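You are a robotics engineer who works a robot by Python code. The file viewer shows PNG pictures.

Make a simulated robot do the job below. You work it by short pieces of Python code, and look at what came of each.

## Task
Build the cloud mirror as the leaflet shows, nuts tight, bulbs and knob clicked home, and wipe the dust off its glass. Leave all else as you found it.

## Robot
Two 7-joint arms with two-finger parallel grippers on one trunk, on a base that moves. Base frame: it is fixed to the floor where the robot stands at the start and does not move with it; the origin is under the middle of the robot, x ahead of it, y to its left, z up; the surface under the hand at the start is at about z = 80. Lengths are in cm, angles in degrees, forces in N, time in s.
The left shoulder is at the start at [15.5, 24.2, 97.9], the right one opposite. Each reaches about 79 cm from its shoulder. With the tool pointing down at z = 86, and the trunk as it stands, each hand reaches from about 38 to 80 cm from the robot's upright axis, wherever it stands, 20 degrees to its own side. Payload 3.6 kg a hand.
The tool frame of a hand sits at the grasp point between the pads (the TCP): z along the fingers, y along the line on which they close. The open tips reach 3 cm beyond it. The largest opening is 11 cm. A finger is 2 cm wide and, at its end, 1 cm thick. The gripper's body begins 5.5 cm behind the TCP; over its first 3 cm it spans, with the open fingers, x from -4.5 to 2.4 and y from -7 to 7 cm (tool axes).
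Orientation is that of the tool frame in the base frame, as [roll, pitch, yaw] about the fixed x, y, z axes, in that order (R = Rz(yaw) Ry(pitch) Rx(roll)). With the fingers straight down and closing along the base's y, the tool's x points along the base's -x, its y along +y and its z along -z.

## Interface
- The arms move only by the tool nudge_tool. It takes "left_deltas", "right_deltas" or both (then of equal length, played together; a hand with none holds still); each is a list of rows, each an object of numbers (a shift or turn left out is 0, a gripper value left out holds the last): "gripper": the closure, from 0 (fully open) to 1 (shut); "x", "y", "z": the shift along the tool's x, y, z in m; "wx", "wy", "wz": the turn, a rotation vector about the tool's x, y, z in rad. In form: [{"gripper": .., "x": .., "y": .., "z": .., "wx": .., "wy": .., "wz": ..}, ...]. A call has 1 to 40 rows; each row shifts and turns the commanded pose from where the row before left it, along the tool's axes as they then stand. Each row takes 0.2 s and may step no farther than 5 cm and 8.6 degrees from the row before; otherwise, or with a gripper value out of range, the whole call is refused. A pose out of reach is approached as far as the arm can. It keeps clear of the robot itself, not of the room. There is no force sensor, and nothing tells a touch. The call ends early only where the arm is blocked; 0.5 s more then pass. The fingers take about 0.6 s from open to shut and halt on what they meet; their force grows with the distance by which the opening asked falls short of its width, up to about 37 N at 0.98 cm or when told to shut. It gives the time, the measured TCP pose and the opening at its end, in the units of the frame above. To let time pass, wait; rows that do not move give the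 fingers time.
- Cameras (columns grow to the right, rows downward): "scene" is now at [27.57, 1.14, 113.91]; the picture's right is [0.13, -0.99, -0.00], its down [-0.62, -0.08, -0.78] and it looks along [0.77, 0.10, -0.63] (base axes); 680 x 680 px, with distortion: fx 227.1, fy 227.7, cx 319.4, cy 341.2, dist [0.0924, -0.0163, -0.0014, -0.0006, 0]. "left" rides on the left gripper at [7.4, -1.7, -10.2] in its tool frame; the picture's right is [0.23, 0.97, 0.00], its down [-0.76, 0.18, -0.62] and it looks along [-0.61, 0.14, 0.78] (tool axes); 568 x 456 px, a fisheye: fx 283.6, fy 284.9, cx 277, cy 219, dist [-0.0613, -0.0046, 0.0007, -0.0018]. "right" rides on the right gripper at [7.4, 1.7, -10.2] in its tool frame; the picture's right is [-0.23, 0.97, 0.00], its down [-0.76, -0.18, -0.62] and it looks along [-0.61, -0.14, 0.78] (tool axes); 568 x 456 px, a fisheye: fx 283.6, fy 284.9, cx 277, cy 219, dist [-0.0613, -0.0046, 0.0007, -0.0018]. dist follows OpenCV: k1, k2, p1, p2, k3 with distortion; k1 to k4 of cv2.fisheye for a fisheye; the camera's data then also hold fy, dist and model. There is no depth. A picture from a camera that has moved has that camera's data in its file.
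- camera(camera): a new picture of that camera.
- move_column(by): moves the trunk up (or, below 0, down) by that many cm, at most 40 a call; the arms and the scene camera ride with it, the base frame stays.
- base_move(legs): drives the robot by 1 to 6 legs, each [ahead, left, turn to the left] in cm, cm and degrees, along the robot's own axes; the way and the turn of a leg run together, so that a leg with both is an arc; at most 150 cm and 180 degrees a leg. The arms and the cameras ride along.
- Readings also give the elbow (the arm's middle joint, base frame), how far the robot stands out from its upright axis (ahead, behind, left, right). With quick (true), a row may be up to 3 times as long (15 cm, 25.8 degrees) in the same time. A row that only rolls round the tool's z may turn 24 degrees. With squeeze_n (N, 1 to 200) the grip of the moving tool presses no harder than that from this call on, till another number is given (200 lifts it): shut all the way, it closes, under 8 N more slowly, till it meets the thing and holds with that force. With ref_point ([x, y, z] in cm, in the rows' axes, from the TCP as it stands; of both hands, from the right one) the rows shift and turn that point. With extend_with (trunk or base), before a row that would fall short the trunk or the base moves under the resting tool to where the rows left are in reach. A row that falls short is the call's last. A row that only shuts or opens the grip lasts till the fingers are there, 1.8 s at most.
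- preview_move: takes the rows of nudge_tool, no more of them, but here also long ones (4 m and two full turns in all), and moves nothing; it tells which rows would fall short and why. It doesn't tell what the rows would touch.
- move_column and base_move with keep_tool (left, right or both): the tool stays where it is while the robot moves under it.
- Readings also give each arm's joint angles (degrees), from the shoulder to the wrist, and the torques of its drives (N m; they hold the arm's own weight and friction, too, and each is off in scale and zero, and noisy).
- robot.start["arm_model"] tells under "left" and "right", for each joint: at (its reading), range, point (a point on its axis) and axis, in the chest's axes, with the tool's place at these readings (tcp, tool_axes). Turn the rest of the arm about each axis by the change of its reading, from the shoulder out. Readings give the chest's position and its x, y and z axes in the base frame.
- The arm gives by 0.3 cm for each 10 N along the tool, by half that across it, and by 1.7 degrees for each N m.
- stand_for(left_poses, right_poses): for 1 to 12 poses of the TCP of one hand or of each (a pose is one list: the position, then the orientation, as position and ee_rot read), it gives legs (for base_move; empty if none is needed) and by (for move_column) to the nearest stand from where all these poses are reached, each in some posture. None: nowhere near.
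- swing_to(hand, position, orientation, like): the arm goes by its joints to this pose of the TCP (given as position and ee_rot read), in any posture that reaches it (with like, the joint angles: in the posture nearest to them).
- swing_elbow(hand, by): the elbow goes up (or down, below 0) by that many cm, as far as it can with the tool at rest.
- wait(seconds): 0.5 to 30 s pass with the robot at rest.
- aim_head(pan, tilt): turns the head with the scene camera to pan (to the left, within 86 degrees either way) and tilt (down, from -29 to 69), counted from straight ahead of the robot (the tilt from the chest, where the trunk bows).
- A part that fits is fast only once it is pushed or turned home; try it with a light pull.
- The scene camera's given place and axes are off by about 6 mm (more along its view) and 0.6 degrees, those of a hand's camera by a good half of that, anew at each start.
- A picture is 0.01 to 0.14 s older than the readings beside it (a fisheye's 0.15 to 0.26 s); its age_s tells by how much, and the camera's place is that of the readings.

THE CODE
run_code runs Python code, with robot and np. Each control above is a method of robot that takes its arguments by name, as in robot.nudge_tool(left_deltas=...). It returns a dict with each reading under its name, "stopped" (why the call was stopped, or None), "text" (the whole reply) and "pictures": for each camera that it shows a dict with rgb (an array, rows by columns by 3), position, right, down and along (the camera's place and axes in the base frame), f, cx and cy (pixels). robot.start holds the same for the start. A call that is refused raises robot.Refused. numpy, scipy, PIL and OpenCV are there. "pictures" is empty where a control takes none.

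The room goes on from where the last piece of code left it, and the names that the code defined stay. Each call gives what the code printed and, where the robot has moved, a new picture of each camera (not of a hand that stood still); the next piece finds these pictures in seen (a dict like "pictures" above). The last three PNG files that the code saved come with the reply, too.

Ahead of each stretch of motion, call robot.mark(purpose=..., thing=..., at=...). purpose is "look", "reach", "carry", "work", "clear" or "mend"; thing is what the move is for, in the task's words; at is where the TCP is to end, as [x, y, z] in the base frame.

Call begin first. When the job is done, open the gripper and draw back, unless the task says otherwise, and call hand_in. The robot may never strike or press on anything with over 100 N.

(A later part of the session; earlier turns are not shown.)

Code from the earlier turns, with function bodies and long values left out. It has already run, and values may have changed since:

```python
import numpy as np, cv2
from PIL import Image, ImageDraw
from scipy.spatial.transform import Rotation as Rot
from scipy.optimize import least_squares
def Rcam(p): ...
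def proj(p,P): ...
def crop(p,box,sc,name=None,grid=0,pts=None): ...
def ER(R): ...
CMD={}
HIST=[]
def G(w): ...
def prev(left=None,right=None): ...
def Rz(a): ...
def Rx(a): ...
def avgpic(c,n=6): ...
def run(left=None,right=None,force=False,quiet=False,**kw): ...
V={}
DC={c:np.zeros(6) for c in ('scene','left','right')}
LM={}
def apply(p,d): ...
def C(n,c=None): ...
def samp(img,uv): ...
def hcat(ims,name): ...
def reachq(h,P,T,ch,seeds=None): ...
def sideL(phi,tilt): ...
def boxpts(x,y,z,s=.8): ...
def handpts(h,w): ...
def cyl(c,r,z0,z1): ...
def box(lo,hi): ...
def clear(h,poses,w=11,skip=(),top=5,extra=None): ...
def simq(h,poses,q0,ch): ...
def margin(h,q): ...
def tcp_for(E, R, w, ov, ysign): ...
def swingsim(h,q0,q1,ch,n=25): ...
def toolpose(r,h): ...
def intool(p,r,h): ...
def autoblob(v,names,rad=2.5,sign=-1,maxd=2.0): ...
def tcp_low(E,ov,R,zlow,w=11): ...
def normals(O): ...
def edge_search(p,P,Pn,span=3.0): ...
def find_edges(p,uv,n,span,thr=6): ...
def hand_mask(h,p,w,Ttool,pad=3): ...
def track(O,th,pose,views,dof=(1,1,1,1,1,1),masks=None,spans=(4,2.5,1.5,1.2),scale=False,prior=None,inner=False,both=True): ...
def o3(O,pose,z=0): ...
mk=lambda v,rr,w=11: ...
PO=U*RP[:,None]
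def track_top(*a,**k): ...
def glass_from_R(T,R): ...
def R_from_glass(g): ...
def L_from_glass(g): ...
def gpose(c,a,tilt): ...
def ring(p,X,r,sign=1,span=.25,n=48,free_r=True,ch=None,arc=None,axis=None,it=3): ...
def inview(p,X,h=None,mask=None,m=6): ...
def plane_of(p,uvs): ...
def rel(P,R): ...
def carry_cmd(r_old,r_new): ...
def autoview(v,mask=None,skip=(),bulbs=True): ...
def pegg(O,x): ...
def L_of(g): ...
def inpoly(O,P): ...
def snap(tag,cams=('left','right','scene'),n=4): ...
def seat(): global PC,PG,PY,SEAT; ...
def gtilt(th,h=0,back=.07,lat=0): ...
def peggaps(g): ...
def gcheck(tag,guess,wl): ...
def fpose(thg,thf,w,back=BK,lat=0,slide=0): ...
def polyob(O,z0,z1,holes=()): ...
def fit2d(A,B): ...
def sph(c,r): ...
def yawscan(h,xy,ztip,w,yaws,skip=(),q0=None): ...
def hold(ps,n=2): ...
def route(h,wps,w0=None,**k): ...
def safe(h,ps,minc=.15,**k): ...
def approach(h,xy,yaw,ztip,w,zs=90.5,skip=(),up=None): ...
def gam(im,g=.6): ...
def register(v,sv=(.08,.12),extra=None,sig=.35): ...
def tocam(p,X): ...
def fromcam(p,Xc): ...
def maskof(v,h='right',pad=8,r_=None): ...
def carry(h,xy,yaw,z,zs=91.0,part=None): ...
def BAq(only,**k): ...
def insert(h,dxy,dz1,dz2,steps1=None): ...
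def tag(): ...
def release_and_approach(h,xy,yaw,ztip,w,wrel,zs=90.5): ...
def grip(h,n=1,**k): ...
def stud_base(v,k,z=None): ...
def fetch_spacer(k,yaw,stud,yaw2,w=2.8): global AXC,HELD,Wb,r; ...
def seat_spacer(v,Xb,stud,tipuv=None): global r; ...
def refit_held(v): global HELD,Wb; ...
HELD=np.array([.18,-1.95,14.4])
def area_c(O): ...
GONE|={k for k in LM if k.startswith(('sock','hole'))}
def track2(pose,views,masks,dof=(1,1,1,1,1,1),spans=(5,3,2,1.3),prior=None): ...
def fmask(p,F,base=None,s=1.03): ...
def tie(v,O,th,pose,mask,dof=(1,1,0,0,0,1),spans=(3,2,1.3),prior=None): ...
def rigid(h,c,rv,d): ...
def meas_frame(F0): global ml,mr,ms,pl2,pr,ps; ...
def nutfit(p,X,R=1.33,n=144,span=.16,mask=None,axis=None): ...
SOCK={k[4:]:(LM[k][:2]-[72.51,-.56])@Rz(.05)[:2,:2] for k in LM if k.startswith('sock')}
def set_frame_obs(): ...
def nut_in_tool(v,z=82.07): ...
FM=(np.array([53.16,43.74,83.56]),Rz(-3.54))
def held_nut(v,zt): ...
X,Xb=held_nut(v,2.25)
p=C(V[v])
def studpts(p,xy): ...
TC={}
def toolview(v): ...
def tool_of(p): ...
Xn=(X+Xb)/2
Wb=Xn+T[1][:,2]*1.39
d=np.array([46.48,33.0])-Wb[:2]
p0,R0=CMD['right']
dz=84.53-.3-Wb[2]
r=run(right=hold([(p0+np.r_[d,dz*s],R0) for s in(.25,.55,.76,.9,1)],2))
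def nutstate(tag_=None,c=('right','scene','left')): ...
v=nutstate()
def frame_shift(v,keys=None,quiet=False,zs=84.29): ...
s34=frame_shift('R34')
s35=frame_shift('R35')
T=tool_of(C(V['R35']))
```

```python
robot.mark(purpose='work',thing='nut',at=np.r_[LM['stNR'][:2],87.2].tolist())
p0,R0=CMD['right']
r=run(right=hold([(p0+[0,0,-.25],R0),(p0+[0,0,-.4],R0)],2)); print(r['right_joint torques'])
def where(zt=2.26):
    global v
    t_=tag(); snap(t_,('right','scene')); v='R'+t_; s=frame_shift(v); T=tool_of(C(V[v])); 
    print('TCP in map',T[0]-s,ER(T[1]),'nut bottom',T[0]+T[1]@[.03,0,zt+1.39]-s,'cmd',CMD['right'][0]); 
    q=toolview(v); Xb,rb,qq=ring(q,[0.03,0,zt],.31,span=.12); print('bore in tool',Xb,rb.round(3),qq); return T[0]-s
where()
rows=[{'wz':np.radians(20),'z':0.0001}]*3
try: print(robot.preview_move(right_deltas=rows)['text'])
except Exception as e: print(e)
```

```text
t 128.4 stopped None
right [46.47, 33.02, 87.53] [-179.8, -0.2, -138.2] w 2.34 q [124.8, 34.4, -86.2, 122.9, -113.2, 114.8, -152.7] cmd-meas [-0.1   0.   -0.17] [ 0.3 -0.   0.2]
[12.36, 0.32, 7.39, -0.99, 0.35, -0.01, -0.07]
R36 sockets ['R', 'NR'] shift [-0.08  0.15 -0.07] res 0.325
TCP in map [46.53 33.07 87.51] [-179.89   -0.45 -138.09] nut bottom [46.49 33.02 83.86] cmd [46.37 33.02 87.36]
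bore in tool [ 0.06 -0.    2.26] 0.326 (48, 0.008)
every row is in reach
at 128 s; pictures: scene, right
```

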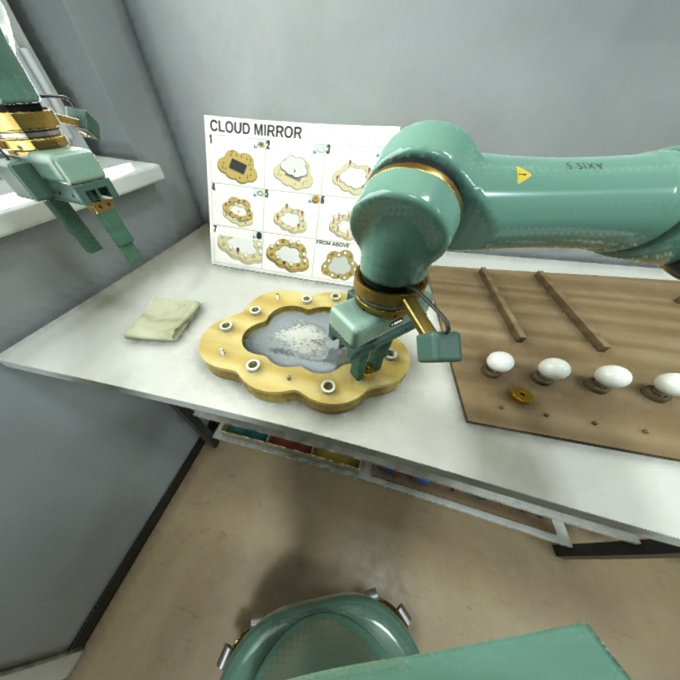

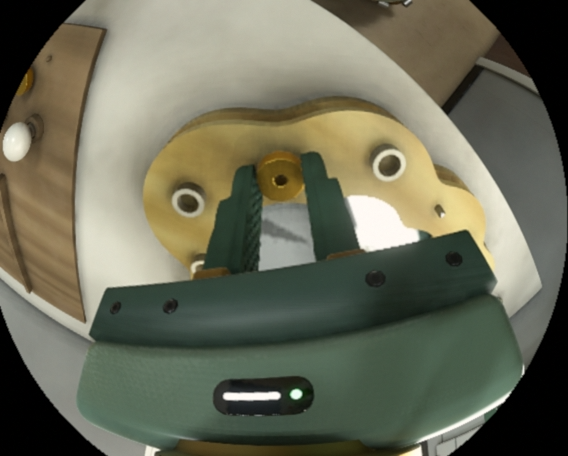

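```python
p0,R0=CMD['right']
r=run(right=hold([(p0+[0,0,-.25],R0),(p0+[0,0,-.4],R0)],2)); print(r['right_joint torques'])
where(); gam(crop(V[v],(220,120,340,230),7),.8).save('b.png')
```

```text
t 129.3 stopped None
right [46.45, 33.13, 87.31] [-179.8, -0.2, -138.2] w 2.34 q [124.6, 34.4, -86.4, 123.0, -113.4, 114.6, -152.6] cmd-meas [-0.08 -0.11 -0.35] [ 0.3 -0.   0.2]
[10.94, -0.15, 5.92, -0.59, 0.38, -0.11, -0.05]
R37 sockets ['R', 'NR'] shift [-0.02  0.19 -0.05] res 0.525
TCP in map [46.55 33.07 87.35] [-179.8    -0.38 -138.21] nut bottom [46.52 33.02 83.7 ] cmd [46.37 33.02 86.96]
bore in tool [0.05 0.   2.26] 0.325 (48, 0.008)
at 129 s; pictures: scene, b.png
```

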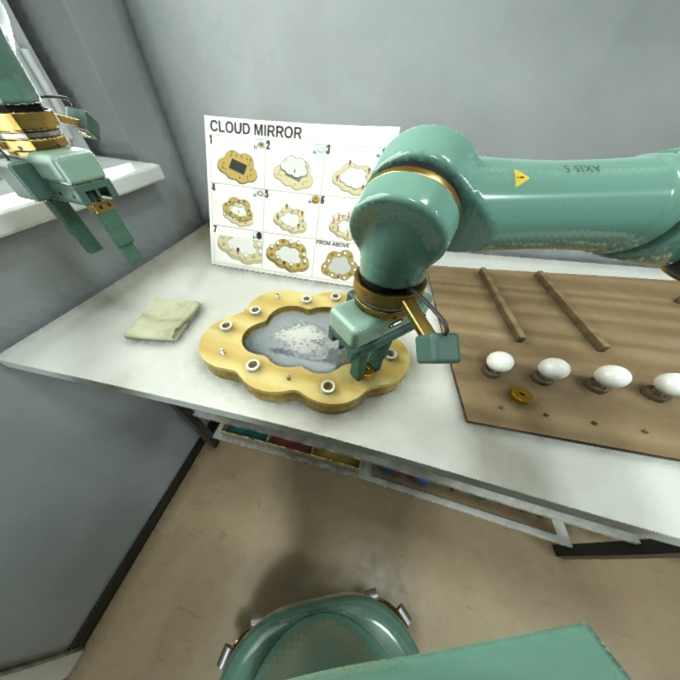

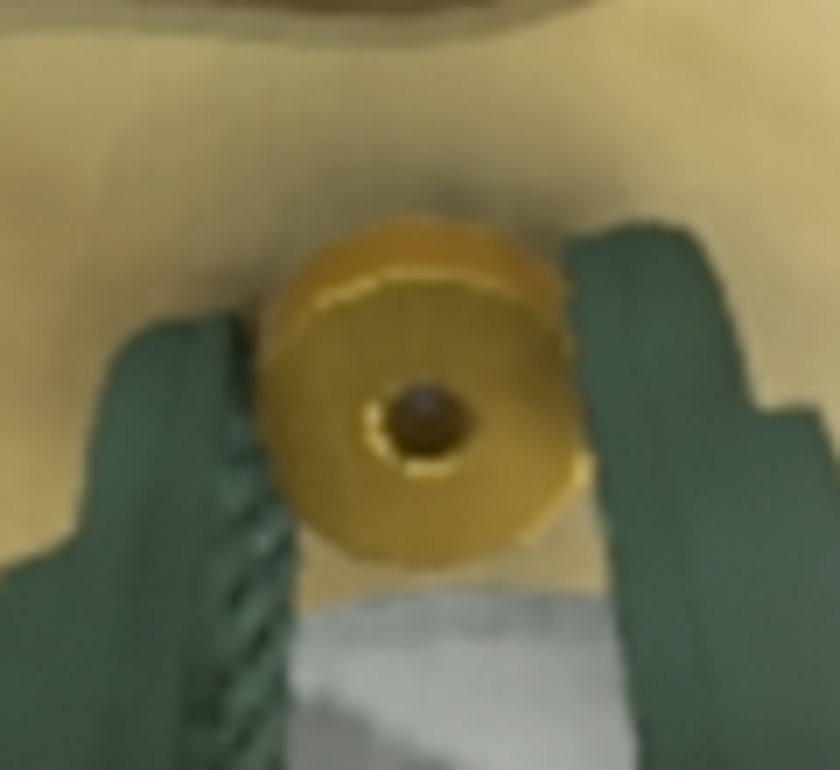

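```python
def turn(h,ang,dz=0,step=22,g=None,**kw):
    """roll clockwise (from above) by ang degrees, sinking by dz"""
    p0,R0=CMD[h]; n=max(1,int(np.ceil(abs(ang)/step)))
    if n>=3:
        n+=1; w=np.ones(n); w[0]=w[-1]=.5
    else: w=np.ones(n)
    s=np.cumsum(w)/w.sum()
    return [(p0+R0[:,2]*dz*x,R0@Rz(ang*x))+(() if g is None else (g,)) for x in s]
r=run(right=hold(turn('right',150),1),squeeze_n=12); print(r['right_joint torques'])
where(); gam(crop(V[v],(220,120,340,230),7),.8).save('b.png')
```

```text
t 131.4 stopped None
right [46.37, 33.09, 87.18] [180.0, 0.3, 72.0] w 2.38 q [108.2, 31.5, -68.6, 123.2, -134.9, 138.8, -14.9] cmd-meas [ 0.   -0.07 -0.22] [ 0.3 -0.1  0. ]
[11.85, -0.54, 6.32, -0.63, -0.07, -0.65, -0.05]
R38 sockets ['RT', 'R', 'NR'] shift [ 0.06  0.2  -0.09] res 1.95
TCP in map [46.46 32.97 87.3 ] [179.92   0.23  72.18] nut bottom [46.47 32.98 83.65] cmd [46.37 33.02 86.96]
bore in tool [0.03 0.   2.26] 0.346 (48, 0.019)
at 131 s; pictures: scene, right, b.png
```

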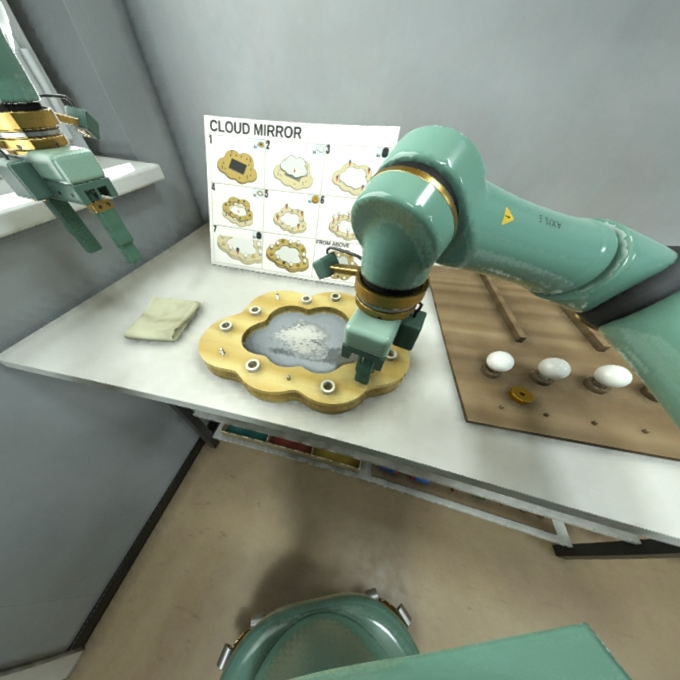

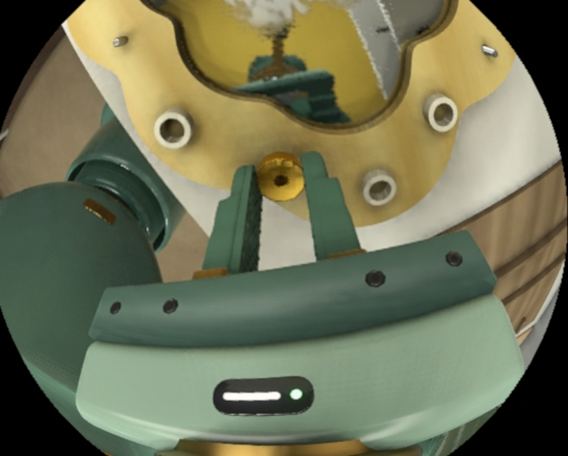

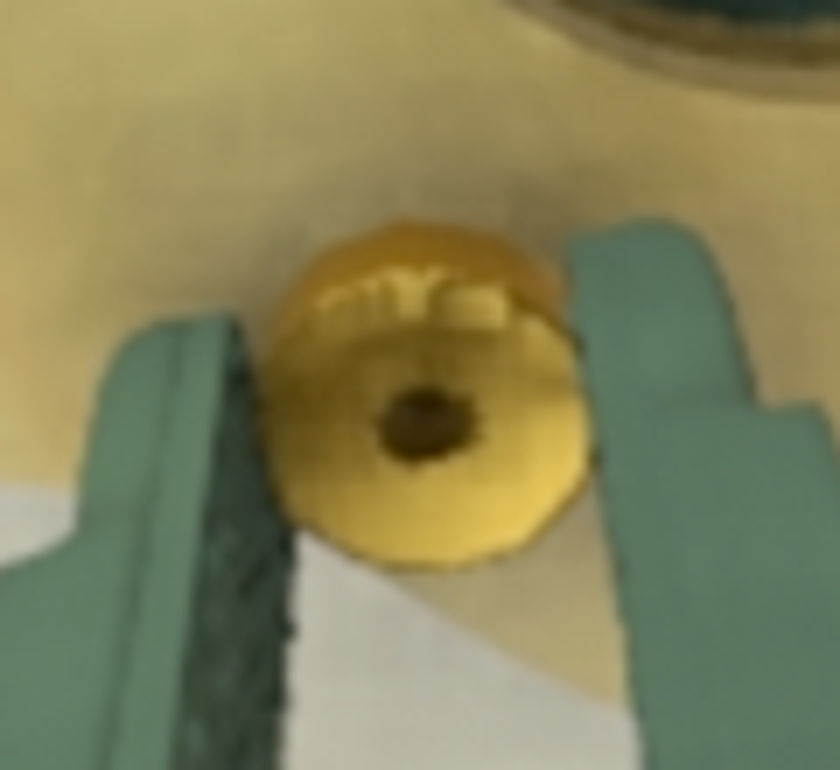

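```python
def frame_fit(v,quiet=False):
    """rigid shift (view minus map) of the sockets, with yaw about the tool"""
    p=C(V[v]); m=maskof(v,pad=6); A=[];B=[];Rr=[]; c=tool_of(p)[0]
    for k in SOCK:
        X=LM['so'+k]
        if 'so'+k in GONE or not inview(p,X,mask=m,m=18): continue
        el=(p['position'][2]-X[2])/np.linalg.norm(X-p['position'])
        if el<.55: continue
        Xs,rs,q=ring(p,X,.69,span=.3); Xs,rs,q=ring(p,Xs,.69,span=.12); Xo,ro,qo=ring(p,Xs,1.045,sign=-1,span=.12,ch=lambda im:im[...,2])
        if q[1]<.02 and qo[1]<.02 and abs(rs-.69)<.05: A.append(X); B.append(proj(p,(Xs+Xo)/2)[0]); Rr.append(k)
    if not A: print('no sockets'); return np.zeros(3),0
    A=np.array(A); B=np.array(B)
    s=least_squares(lambda d:np.r_[((proj(p,(A-c)@Rz(d[3]).T+c+d[:3])-B)/.25).ravel(),d/[.5,.5,.12,1.5 if len(A)>1 else .1]],np.zeros(4))
    if not quiet: print(v,'sockets',Rr,'shift',s.x,'res',np.abs(s.fun[:-4]).max().round(1)*.25)
    return s.x[:3],s.x[3]
def frame_shift(v): return frame_fit(v)[0]
for vv in('R34','R35','R36','R37','R38'): s=frame_shift(vv); print(tool_of(C(V[vv]))[0]-s)
r=run(right=hold(turn('right',170,.08),1)); print(r['right_joint torques'])
where(); gam(crop(V[v],(220,120,340,230),7),.8).save('b.png')
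```

```text
R34 sockets ['R'] shift [-0.03 -0.03 -0.   -0.  ] res 0.0
[46.68 33.12 90.92]
R35 sockets ['R'] shift [0.01 0.18 0.   0.  ] res 0.0
[46.53 33.08 87.9 ]
R36 sockets ['R'] shift [-0.15  0.14 -0.01  0.  ] res 0.0
[46.61 33.08 87.45]
R37 sockets ['R'] shift [-0.1   0.18 -0.    0.  ] res 0.0
[46.63 33.08 87.3 ]
R38 sockets ['RT', 'R', 'NR'] shift [ 0.06  0.24 -0.09 -0.77] res 0.125
[46.46 32.93 87.3 ]
t 133.6 stopped None
right [46.39, 33.3, 87.36] [180.0, -0.1, -97.9] w 2.38 q [105.6, 30.5, -65.4, 123.4, -140.0, 143.9, 151.7] cmd-meas [-0.02 -0.28 -0.48] [ 0.1 -0.  -0.1]
[11.18, 0.94, 5.77, -0.43, 0.0, -0.08, 0.04]
R39 sockets ['R'] shift [-0.37 -0.27 -0.01 -0.  ] res 0.0
TCP in map [46.8  33.36 87.2 ] [-179.98   -0.12  -97.76] nut bottom [46.8  33.32 83.55] cmd [46.37 33.02 86.88]
bore in tool [-0.01 -0.    2.26] 0.351 (39, 0.007)
at 134 s; pictures: scene, right, b.png
```

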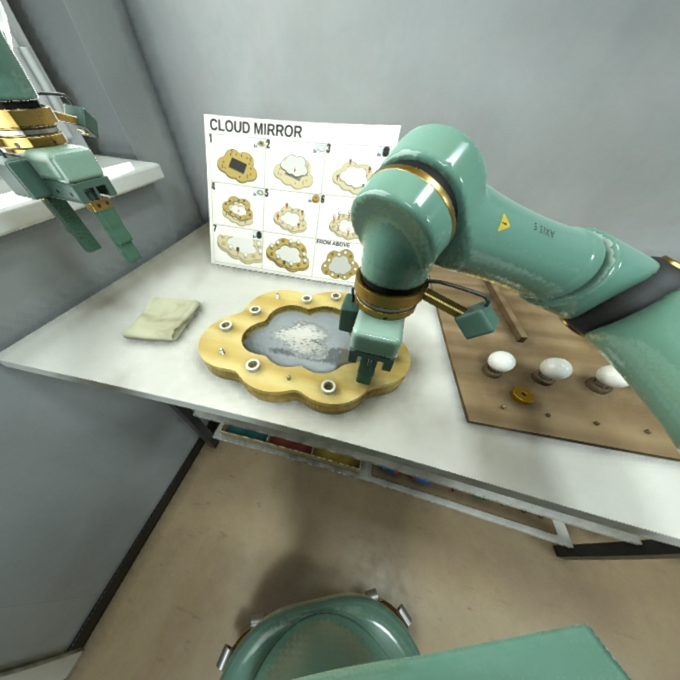

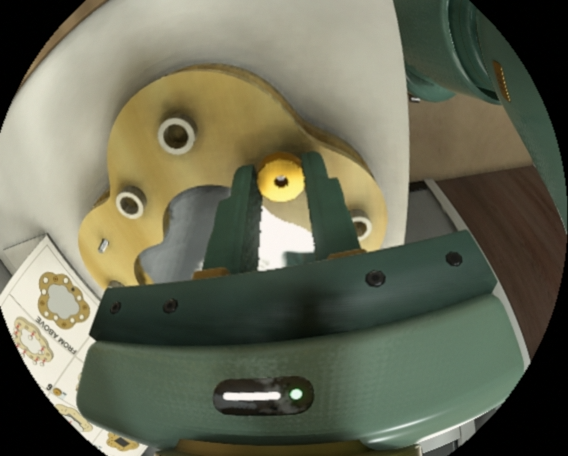

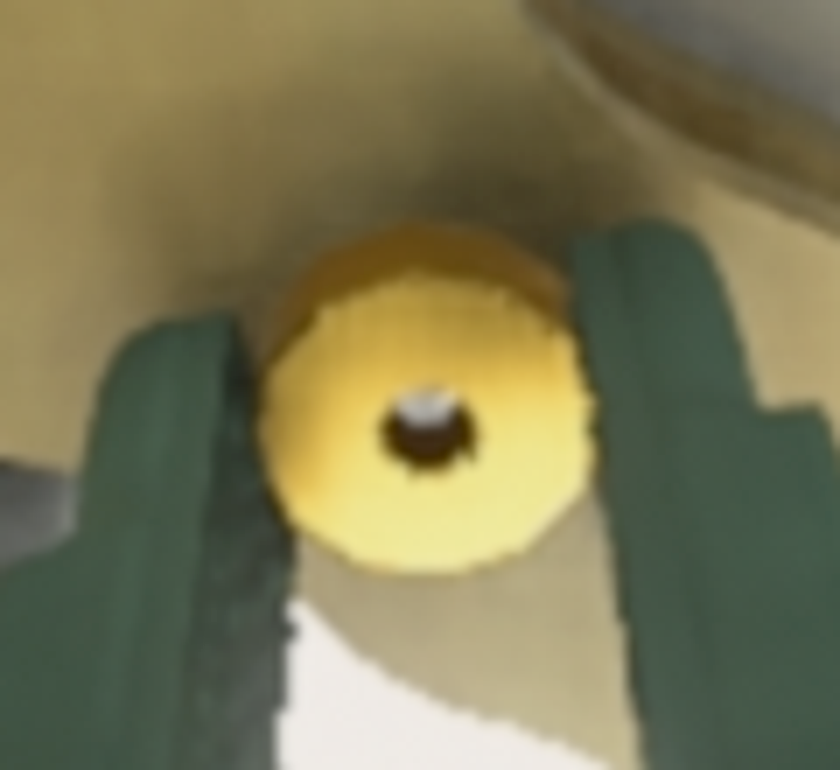

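```python
def smask(v,r_=None):
    m=np.maximum(maskof(v,'right',5,r_),maskof(v,'left',5,r_)); return m
for vv in('S33','S37','S38','S39'):
    m=np.zeros((680,680),np.uint8)
    if vv!='S33': m[:385,335:420]=1
    print(vv,end=' '); track2(FM,[C(vv)],[m],dof=(1,1,0,0,0,1),spans=(3,2,1.3,1.1))
ims=[gam(crop(V[vv],(268,168,293,193),14),.7) for vv in('R36','R37','R38','R39')]; hcat(ims,'a.png')
P=avgpic('left',12); pl=C(P,'left'); u=proj(pl,np.r_[LM['stNR'][:2],84.3])[0].astype(int); gam(crop(P,(u[0]-25,u[1]-25,min(u[0]+25,568),u[1]+25),16),.8).save('b.png')
P=avgpic('scene',12); pl=C(P,'scene'); u=proj(pl,np.r_[LM['stNR'][:2],84.3])[0].astype(int); gam(crop(P,(u[0]-25,u[1]-25,u[0]+25,u[1]+25),16),.8).save('c.png')
```

```text
S33 frame [53.12 43.74 83.56] [ 0.    0.   -3.56] 867 0.2
S37 frame [53.09 43.76 83.56] [ 0.    0.   -3.79] 633 0.2
S38 frame [53.09 43.76 83.56] [ 0.    0.   -3.78] 640 0.2
S39 frame [53.1  43.74 83.56] [ 0.    0.   -3.78] 661 0.19
at 134 s; pictures: a.png, b.png, c.png
```

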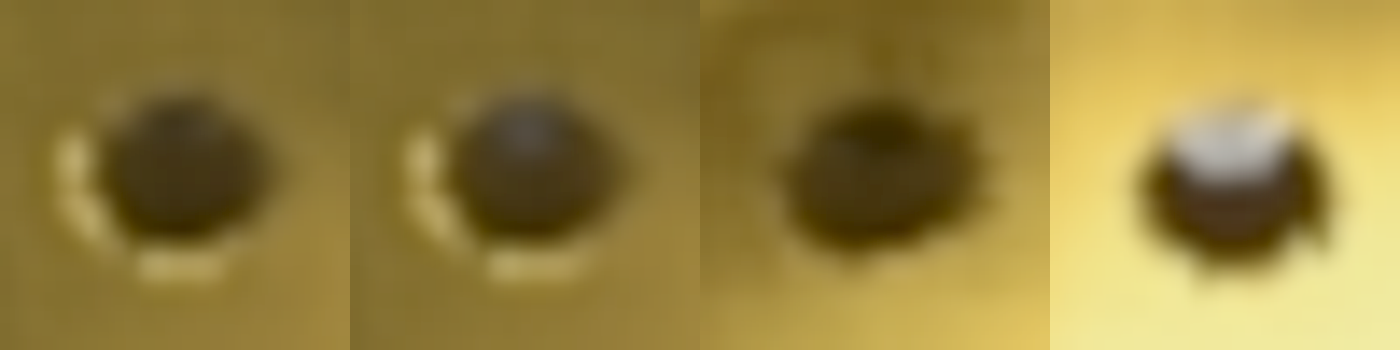

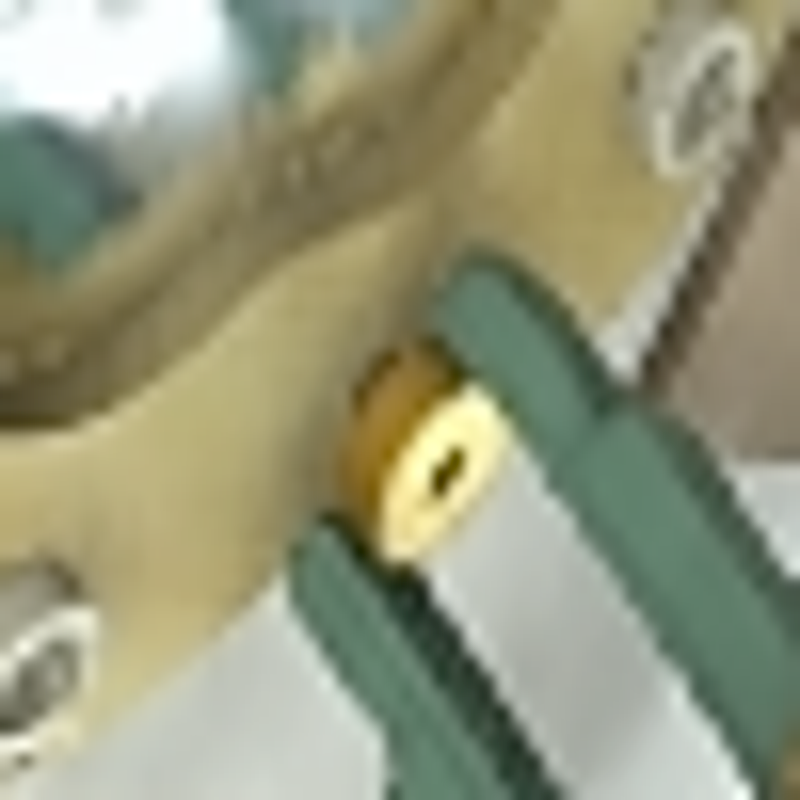

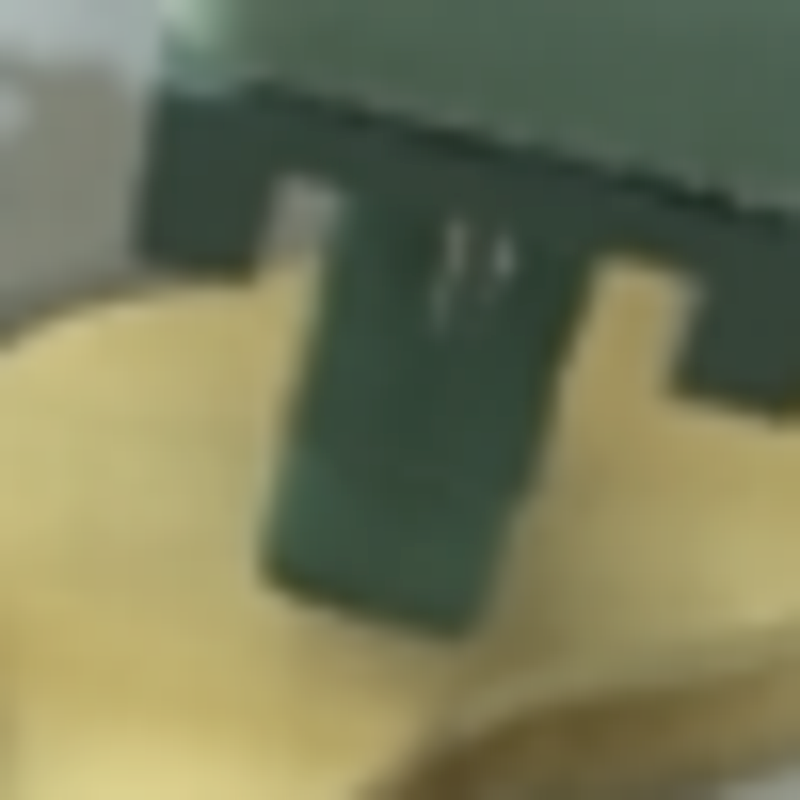

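```python
def stroke(h,back,fwd,zfree,press=.12,wo=3.4,step=23.5):
    """open, roll back, shut, roll on; zfree is the commanded height at which the fingers meet the nut unloaded"""
    p0,R0=CMD[h]; p1=np.r_[p0[:2],zfree]; a=[(p1,R0,G(wo)),(p1,R0,G(wo))]
    sv=CMD[h]; CMD[h]=[p1,R0]; a+=turn(h,-back,step=step,g=G(wo)); CMD[h]=list(a[-1][:2])
    a+=[(p1,a[-1][1],G(2.75)),(p1,a[-1][1],1.0),(p1,a[-1][1],1.0)]
    if fwd: a+=turn(h,fwd,press,step=step)
    CMD[h]=sv; return a
a=hold(stroke('right',330,330,87.12,.2),1); print(len(a)); print(prev(right=a))
r=run(right=a); print(r['right_joint torques'])
where(); gam(crop(V[v],(220,120,340,230),7),.8).save('b.png')
```

```text
38
every row is in reach
t 142.3 stopped None
right [46.42, 33.08, 87.2] [-179.9, -0.3, -98.3] w 2.39 q [107.1, 31.0, -67.2, 123.3, -137.6, 141.5, 153.7] cmd-meas [-0.05 -0.06 -0.28] [0.3 0.1 0.3]
[10.93, 0.81, 6.19, 0.23, 0.18, -0.05, -0.03]
R40 sockets ['R'] shift [-0.29 -0.34 -0.01 -0.  ] res 0.0
TCP in map [46.94 33.46 87.12] [-179.86   -0.4   -98.24] nut bottom [46.94 33.41 83.47] cmd [46.37 33.02 86.92]
bore in tool [0.02 0.01 2.26] 0.354 (37, 0.011)
at 142 s; pictures: scene, b.png
```

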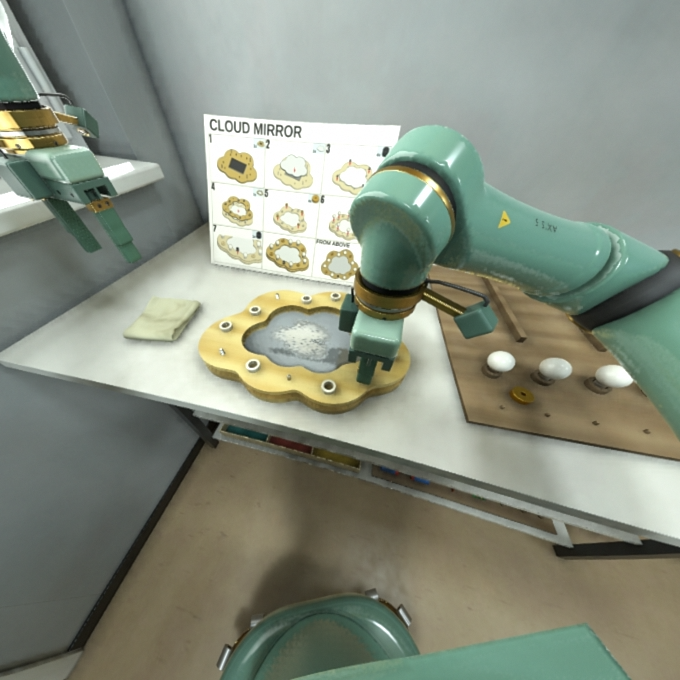

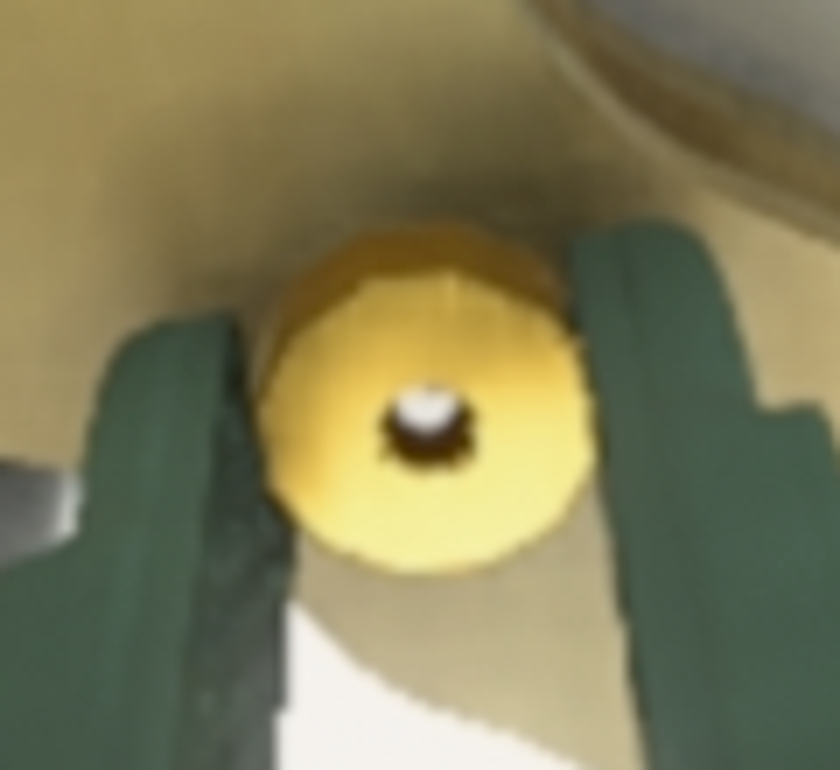

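```python
def nut_tool(v,zt=2.2,show=None):
    q=toolview(v); w=2.4
    m=hand_mask('right',q,w,(np.zeros(3),np.eye(3)),0)
    X,R_,an,am,e=nutfit(q,[0,0,zt],1.26,mask=m,span=.09); return X,R_,(an-15+15)%30-15,am,e
ims=[]
for vv in('R37','R38','R39','R40'):
    X,R_,an,am,e=nut_tool(vv); print(vv,X,round(R_,3),'flats off',round(an,1),am,e)
    ims.append(gam(crop(V[vv],(252,148,312,208),6),.7))
hcat(ims,'a.png')
hcat([gam(crop(V[vv],(268,168,293,193),14),.7) for vv in('R37','R38','R39','R40')],'b.png')
p=C(V['R40']); gam(crop(p,(70,50,250,300),3,pts=np.vstack([proj(p,LM['so'+k]) for k in('R','RT')]+[proj(p,o3(PO,FM)[::3])])),.8).save('c.png')
```

```text
R37 [ 0.06 -0.06  2.2 ] 1.231 flats off -10.6 0.011 0.026
R38 [ 0.07 -0.07  2.2 ] 1.249 flats off -9.8 0.024 0.019
R39 [0.02 0.02 2.2 ] 1.235 flats off -8.3 0.016 0.012
R40 [0.03 0.02 2.2 ] 1.228 flats off 8.7 0.017 0.012
at 142 s; pictures: a.png, b.png, c.png
```

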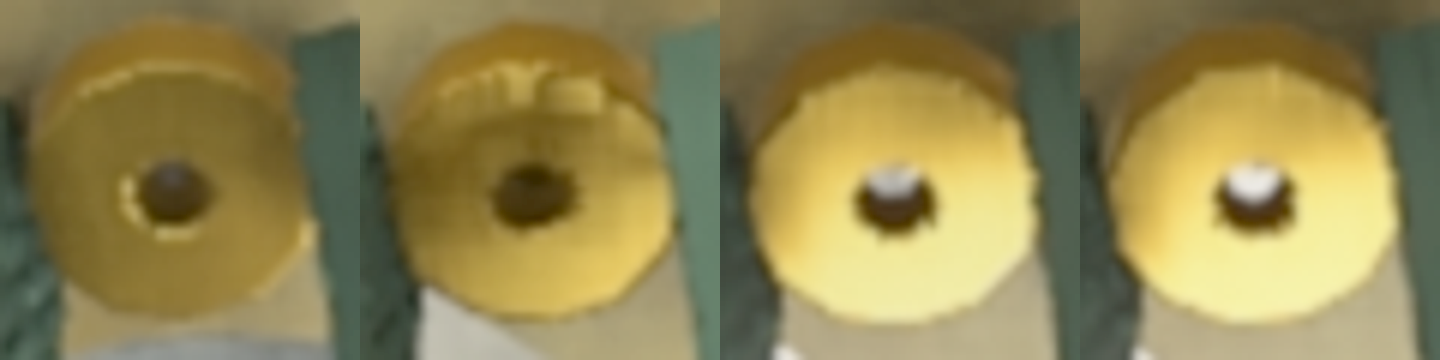

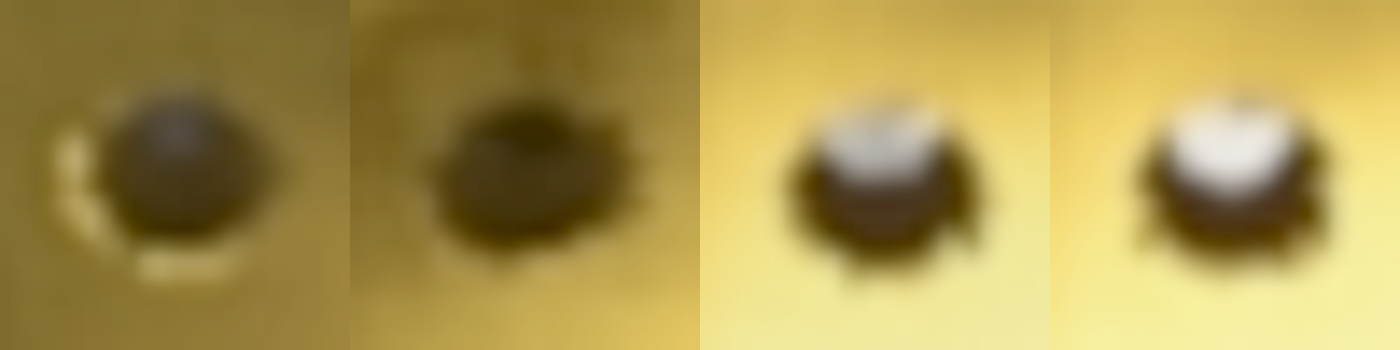

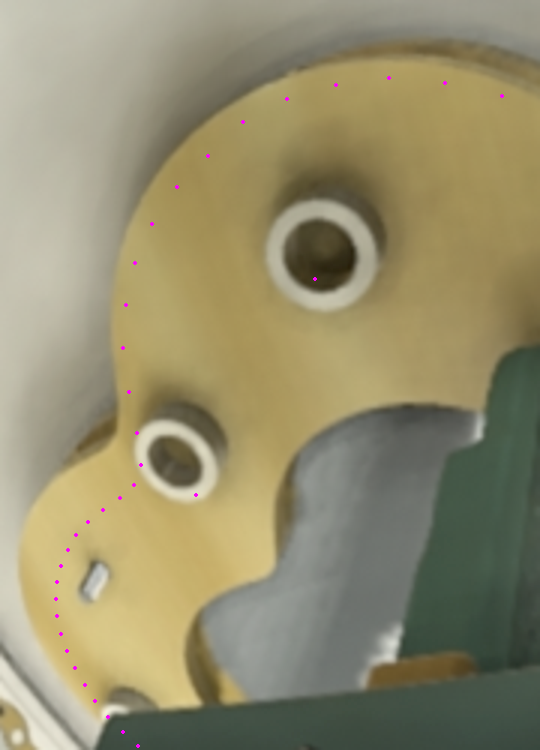

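```python
def nutlook(name=None):
    global v
    t_=tag(); snap(t_,('right','scene')); v='R'+t_; X,R_,an,am,e=nut_tool(v); print(v,'nut in tool',X,round(R_,3),'angle',round(an,1),am,e,'tq',r['right_joint torques'],'w',r['right_grip_width'])
    return gam(crop(V[v],(252,148,312,208),9),.7)
r=run(right=hold(stroke('right',330,0,87.05),1)); i1=nutlook()
r=run(right=hold(turn('right',330,.2,step=23.5),2)); i2=nutlook(); hcat([i1,i2],'a.png')
s=frame_shift(v); print(tool_of(C(V[v]))[0]-s)
```

```text
t 147.5 stopped None
right [46.49, 33.13, 87.15] [180.0, -0.4, -127.8] w 2.5 q [135.9, 34.2, -98.5, 123.1, -102.0, 101.2, -159.2] cmd-meas [-0.12 -0.11 -0.1 ] [ 0.3 -0.2 -0.2]
R41 nut in tool [ 0.12 -0.    2.2 ] 1.279 angle 7.0 0.018 0.008 tq [12.15, 0.23, 7.67, -1.71, 0.29, -0.1, -0.08] w 2.5
t 151.3 stopped None
right [46.55, 33.23, 87.18] [-179.8, -0.4, -98.2] w 2.37 q [107.6, 31.1, -67.6, 123.4, -136.8, 140.7, 154.2] cmd-meas [-0.18 -0.21 -0.33] [0.4 0.1 0.2]
R42 nut in tool [0.08 0.04 2.2 ] 1.225 angle -6.8 0.014 0.011 tq [11.84, 0.1, 6.45, 0.17, 0.21, 0.14, 0.02] w 2.37
R42 sockets ['RT', 'R'] shift [-0.05  0.07 -0.07 -0.22] res 0.05
[46.49 33.06 87.15]
at 151 s; pictures: scene, a.png
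```

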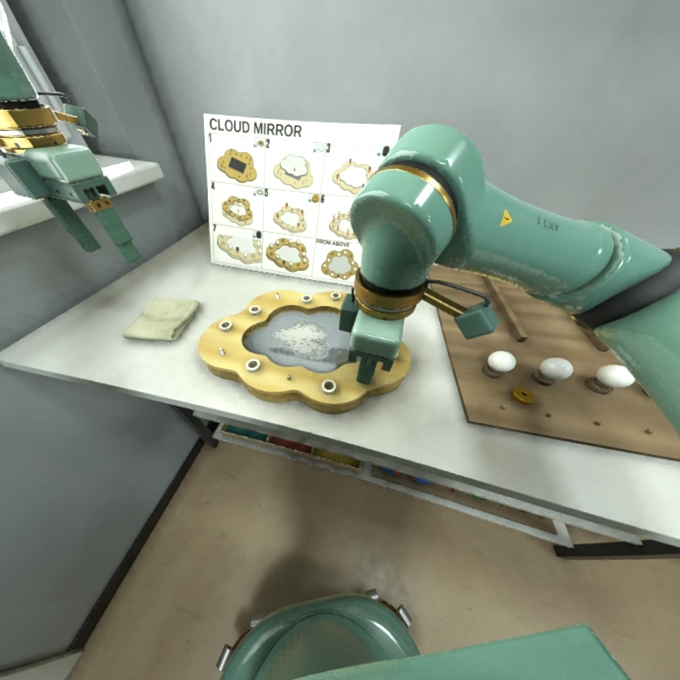

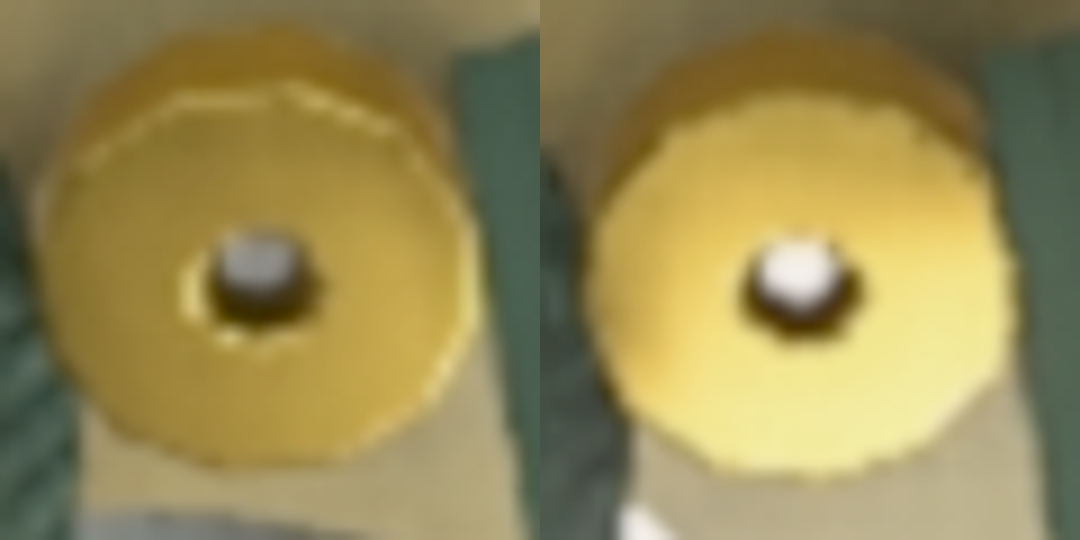

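```python
def stroke(h,back,fwd,zfree,press=.12,wo=3.3,wg=2.03,step=23.5):
    p0,R0=CMD[h]; p1=np.r_[p0[:2],zfree]; a=[(p1,R0,G(wo))]
    sv=CMD[h]; CMD[h]=[p1,R0]; a+=turn(h,-back,step=step,g=G(wo)); CMD[h]=list(a[-1][:2])
    a+=[(p1,a[-1][1],G(2.8)),(p1,a[-1][1],G(wg)),(p1,a[-1][1],G(wg))]
    if fwd: a+=turn(h,fwd,press,step=step)
    CMD[h]=sv; return a
i1=i2
r=run(right=hold(stroke('right',330,330,86.98,.15),2),squeeze_n=200); i2=nutlook(); hcat([i1,i2],'a.png')
s=frame_shift(v); print(tool_of(C(V[v]))[0]-s)
```

```text
t 159.6 stopped None
right [46.55, 33.22, 87.17] [180.0, -0.3, -98.3] w 2.36 q [107.3, 31.4, -67.9, 123.3, -136.3, 139.8, 154.7] cmd-meas [-0.18 -0.2  -0.34] [ 0.3 -0.   0.3]
R43 nut in tool [0.12 0.04 2.2 ] 1.216 angle 7.9 0.019 0.01 tq [12.03, 0.09, 6.14, 0.03, 0.44, 0.02, -0.12] w 2.36
R43 sockets ['RT', 'R'] shift [-0.06  0.08 -0.08 -0.96] res 0.075
[46.5  33.04 87.14]
at 160 s; pictures: scene, a.png
```

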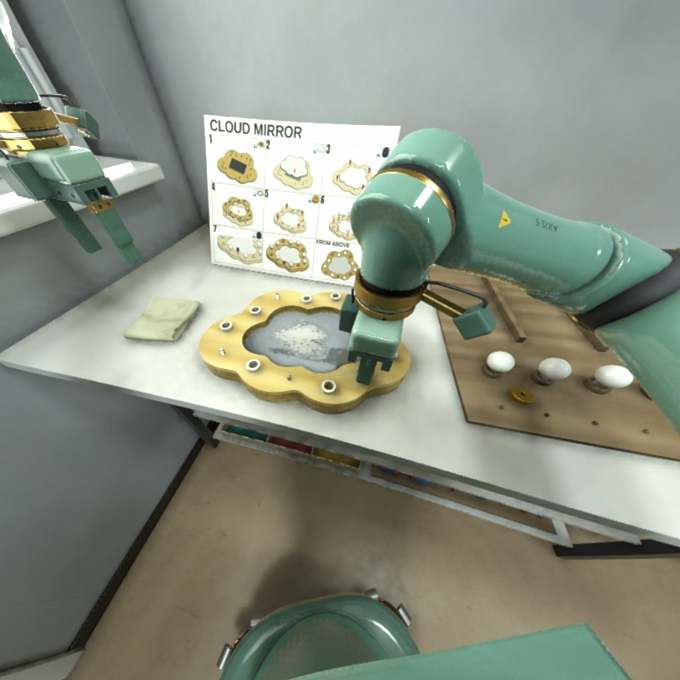

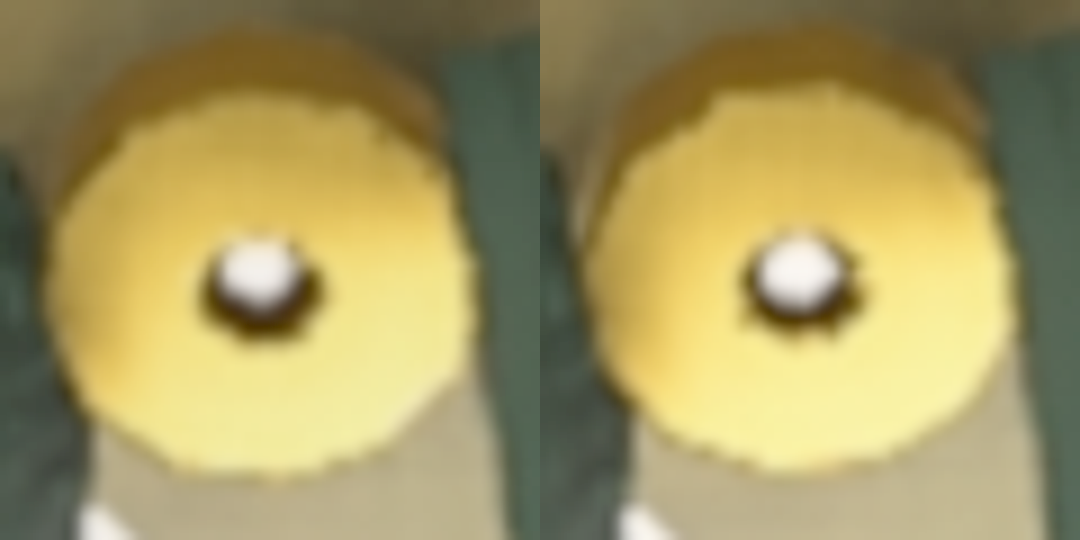

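```python
m=np.zeros((680,680),np.uint8); m[:385,335:420]=1
for vv in('S39','S40','S42','S43'):
    print(vv,end=' '); track2(FM,[C(vv)],[m],dof=(1,1,0,0,0,1),spans=(3,2,1.3,1.1))
def tipdepth(v):
    q=toolview(v); X=nut_tool(v)[0]; u=proj(q,X)[0]; b=q['rgb'][...,2].astype(float)
    s=np.arange(-9,9.01,.1); prof=np.mean([samp(b,np.c_[np.full(len(s),u[0]+d),u[1]+s]) for d in(-1,-.5,0,.5,1)],0)
    i=np.argmax(prof*(np.abs(s+2)<4)); j=i+np.argmin(prof[i:i+80]); half=(prof[i]+prof[j])/2; k=i+np.argmax(prof[i:j+1]<half)
    return s[k],prof[i].round(),prof[j].round(),u
for vv in('R39','R40','R41','R42','R43'): print(vv,tipdepth(vv))
hcat([gam(crop(V[vv],(268,168,293,193),14),.9) for vv in('R39','R40','R42','R43')],'b.png')
P=avgpic('left',12); pl=C(P,'left'); u=proj(pl,np.r_[LM['stNR'][:2],84.3])[0].astype(int); gam(crop(P,(u[0]-25,u[1]-25,min(u[0]+25,568),u[1]+25),16),.8).save('c.png')
```

```text
S39 frame [53.1  43.74 83.56] [ 0.    0.   -3.78] 661 0.19
S40 frame [53.13 43.75 83.56] [ 0.    0.   -3.53] 657 0.19
S42 frame [53.14 43.71 83.56] [ 0.    0.   -3.53] 639 0.2
S43 frame [53.13 43.72 83.56] [ 0.    0.   -3.57] 642 0.2
R39 (np.float64(-1.0000000000000284), np.float64(147.0), np.float64(0.0), array([280.92, 181.2 ]))
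R40 (np.float64(-0.20000000000003126), np.float64(216.0), np.float64(1.0), array([280.91, 181.  ]))
R41 (np.float64(-0.20000000000003126), np.float64(105.0), np.float64(-1.0), array([280.07, 179.52]))
R42 (np.float64(0.8999999999999648), np.float64(225.0), np.float64(0.0), array([281.  , 180.03]))
R43 (np.float64(1.699999999999962), np.float64(236.0), np.float64(5.0), array([280.88, 179.47]))
at 160 s; pictures: b.png, c.png
```

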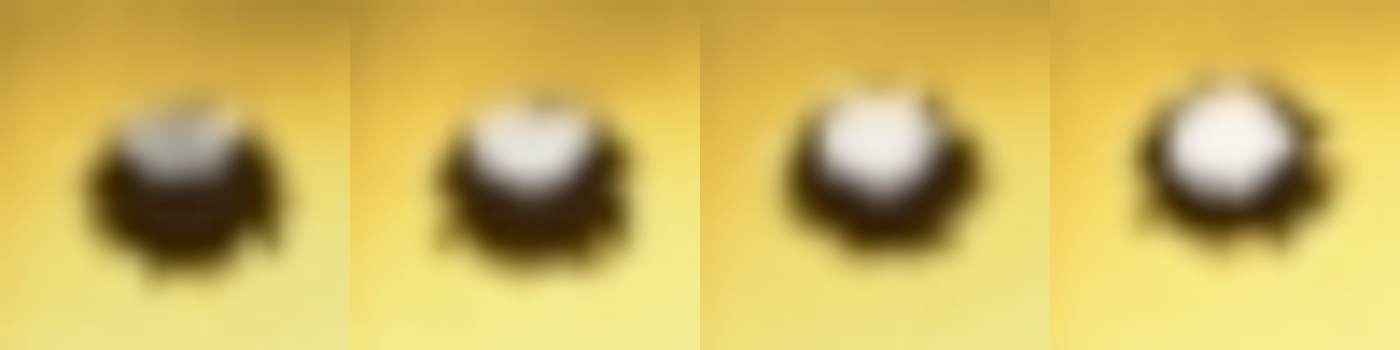

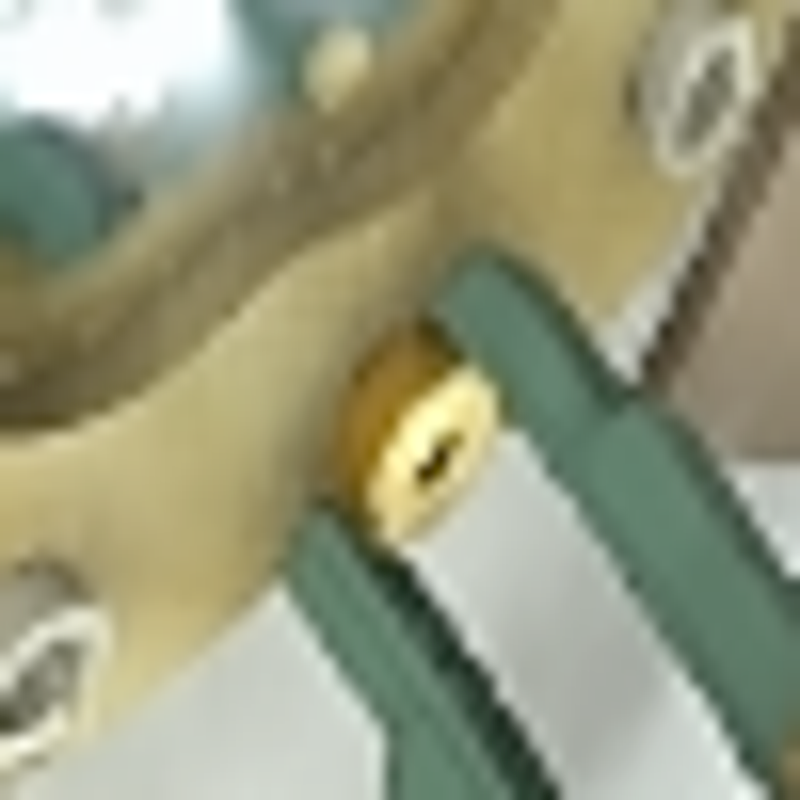

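```python
c=[]
for vv in V:
    p=C(vv)
    for k in range(4):
        X=LM['nut%d'%k]-[0,0,.7]
        if k==0 and vv[1:].isdigit() and int(vv[1:])>32: continue
        if inview(p,X,m=12):
            d=X-p['position']; D=np.linalg.norm(d); u=proj(p,X)[0].round().astype(int); px=p['rgb'][u[1],u[0]].astype(float)
            if px[0]>1.6*px[2]+10: c.append((round(np.degrees(np.arcsin(-d[2]/D))),round(p['f']/D,1),vv,k))
c.sort(); print(c[:14])
ims=[]
for el,ppc,vv,k in c[:8]:
    p=C(vv); X=LM['nut%d'%k]; u=proj(p,X-[0,0,.7])[0].round().astype(int); s=int(ppc*2.4)+2
    t=np.radians(np.arange(0,360,30)); U=np.c_[np.cos(t),np.sin(t),0*t]
    im=gam(crop(p,(u[0]-s,u[1]-s,u[0]+s,u[1]+s),340/(2*s),pts=np.vstack([proj(p,X+1.28*U),proj(p,X-[0,0,1.39])])),.7); ImageDraw.Draw(im).text((4,4),'%s %d el%d'%(vv,k,el),fill=(255,0,0)); ims.append(im)
hcat(ims[:4],'a.png'); hcat(ims[4:],'b.png')
p=C('R34'); u=proj(p,LM['nut0']-[0,0,1.39])[0].astype(int); gam(crop(p,(u[0]-50,u[1]-30,u[0]+30,u[1]+50),10,pts=proj(p,LM['nut0']-[0,0,1.39])),.8).save('c.png')
```

```text
[(6, np.float64(3.1), 'L14', 3), (10, np.float64(3.9), 'L15', 2), (10, np.float64(5.4), 'L14', 1), (12, np.float64(6.0), 'L14', 0), (13, np.float64(3.7), 'L8', 2), (14, np.float64(5.5), 'L15', 1), (15, np.float64(3.9), 'R17', 2), (15, np.float64(3.9), 'R24', 3), (15, np.float64(6.1), 'L15', 0), (19, np.float64(5.0), 'L8', 1), (20, np.float64(5.5), 'L8', 0), (21, np.float64(5.2), 'R8', 0), (23, np.float64(5.7), 'R8', 1), (25, np.float64(9.1), 'R16', 2)]
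at 160 s; pictures: a.png, b.png, c.png
```

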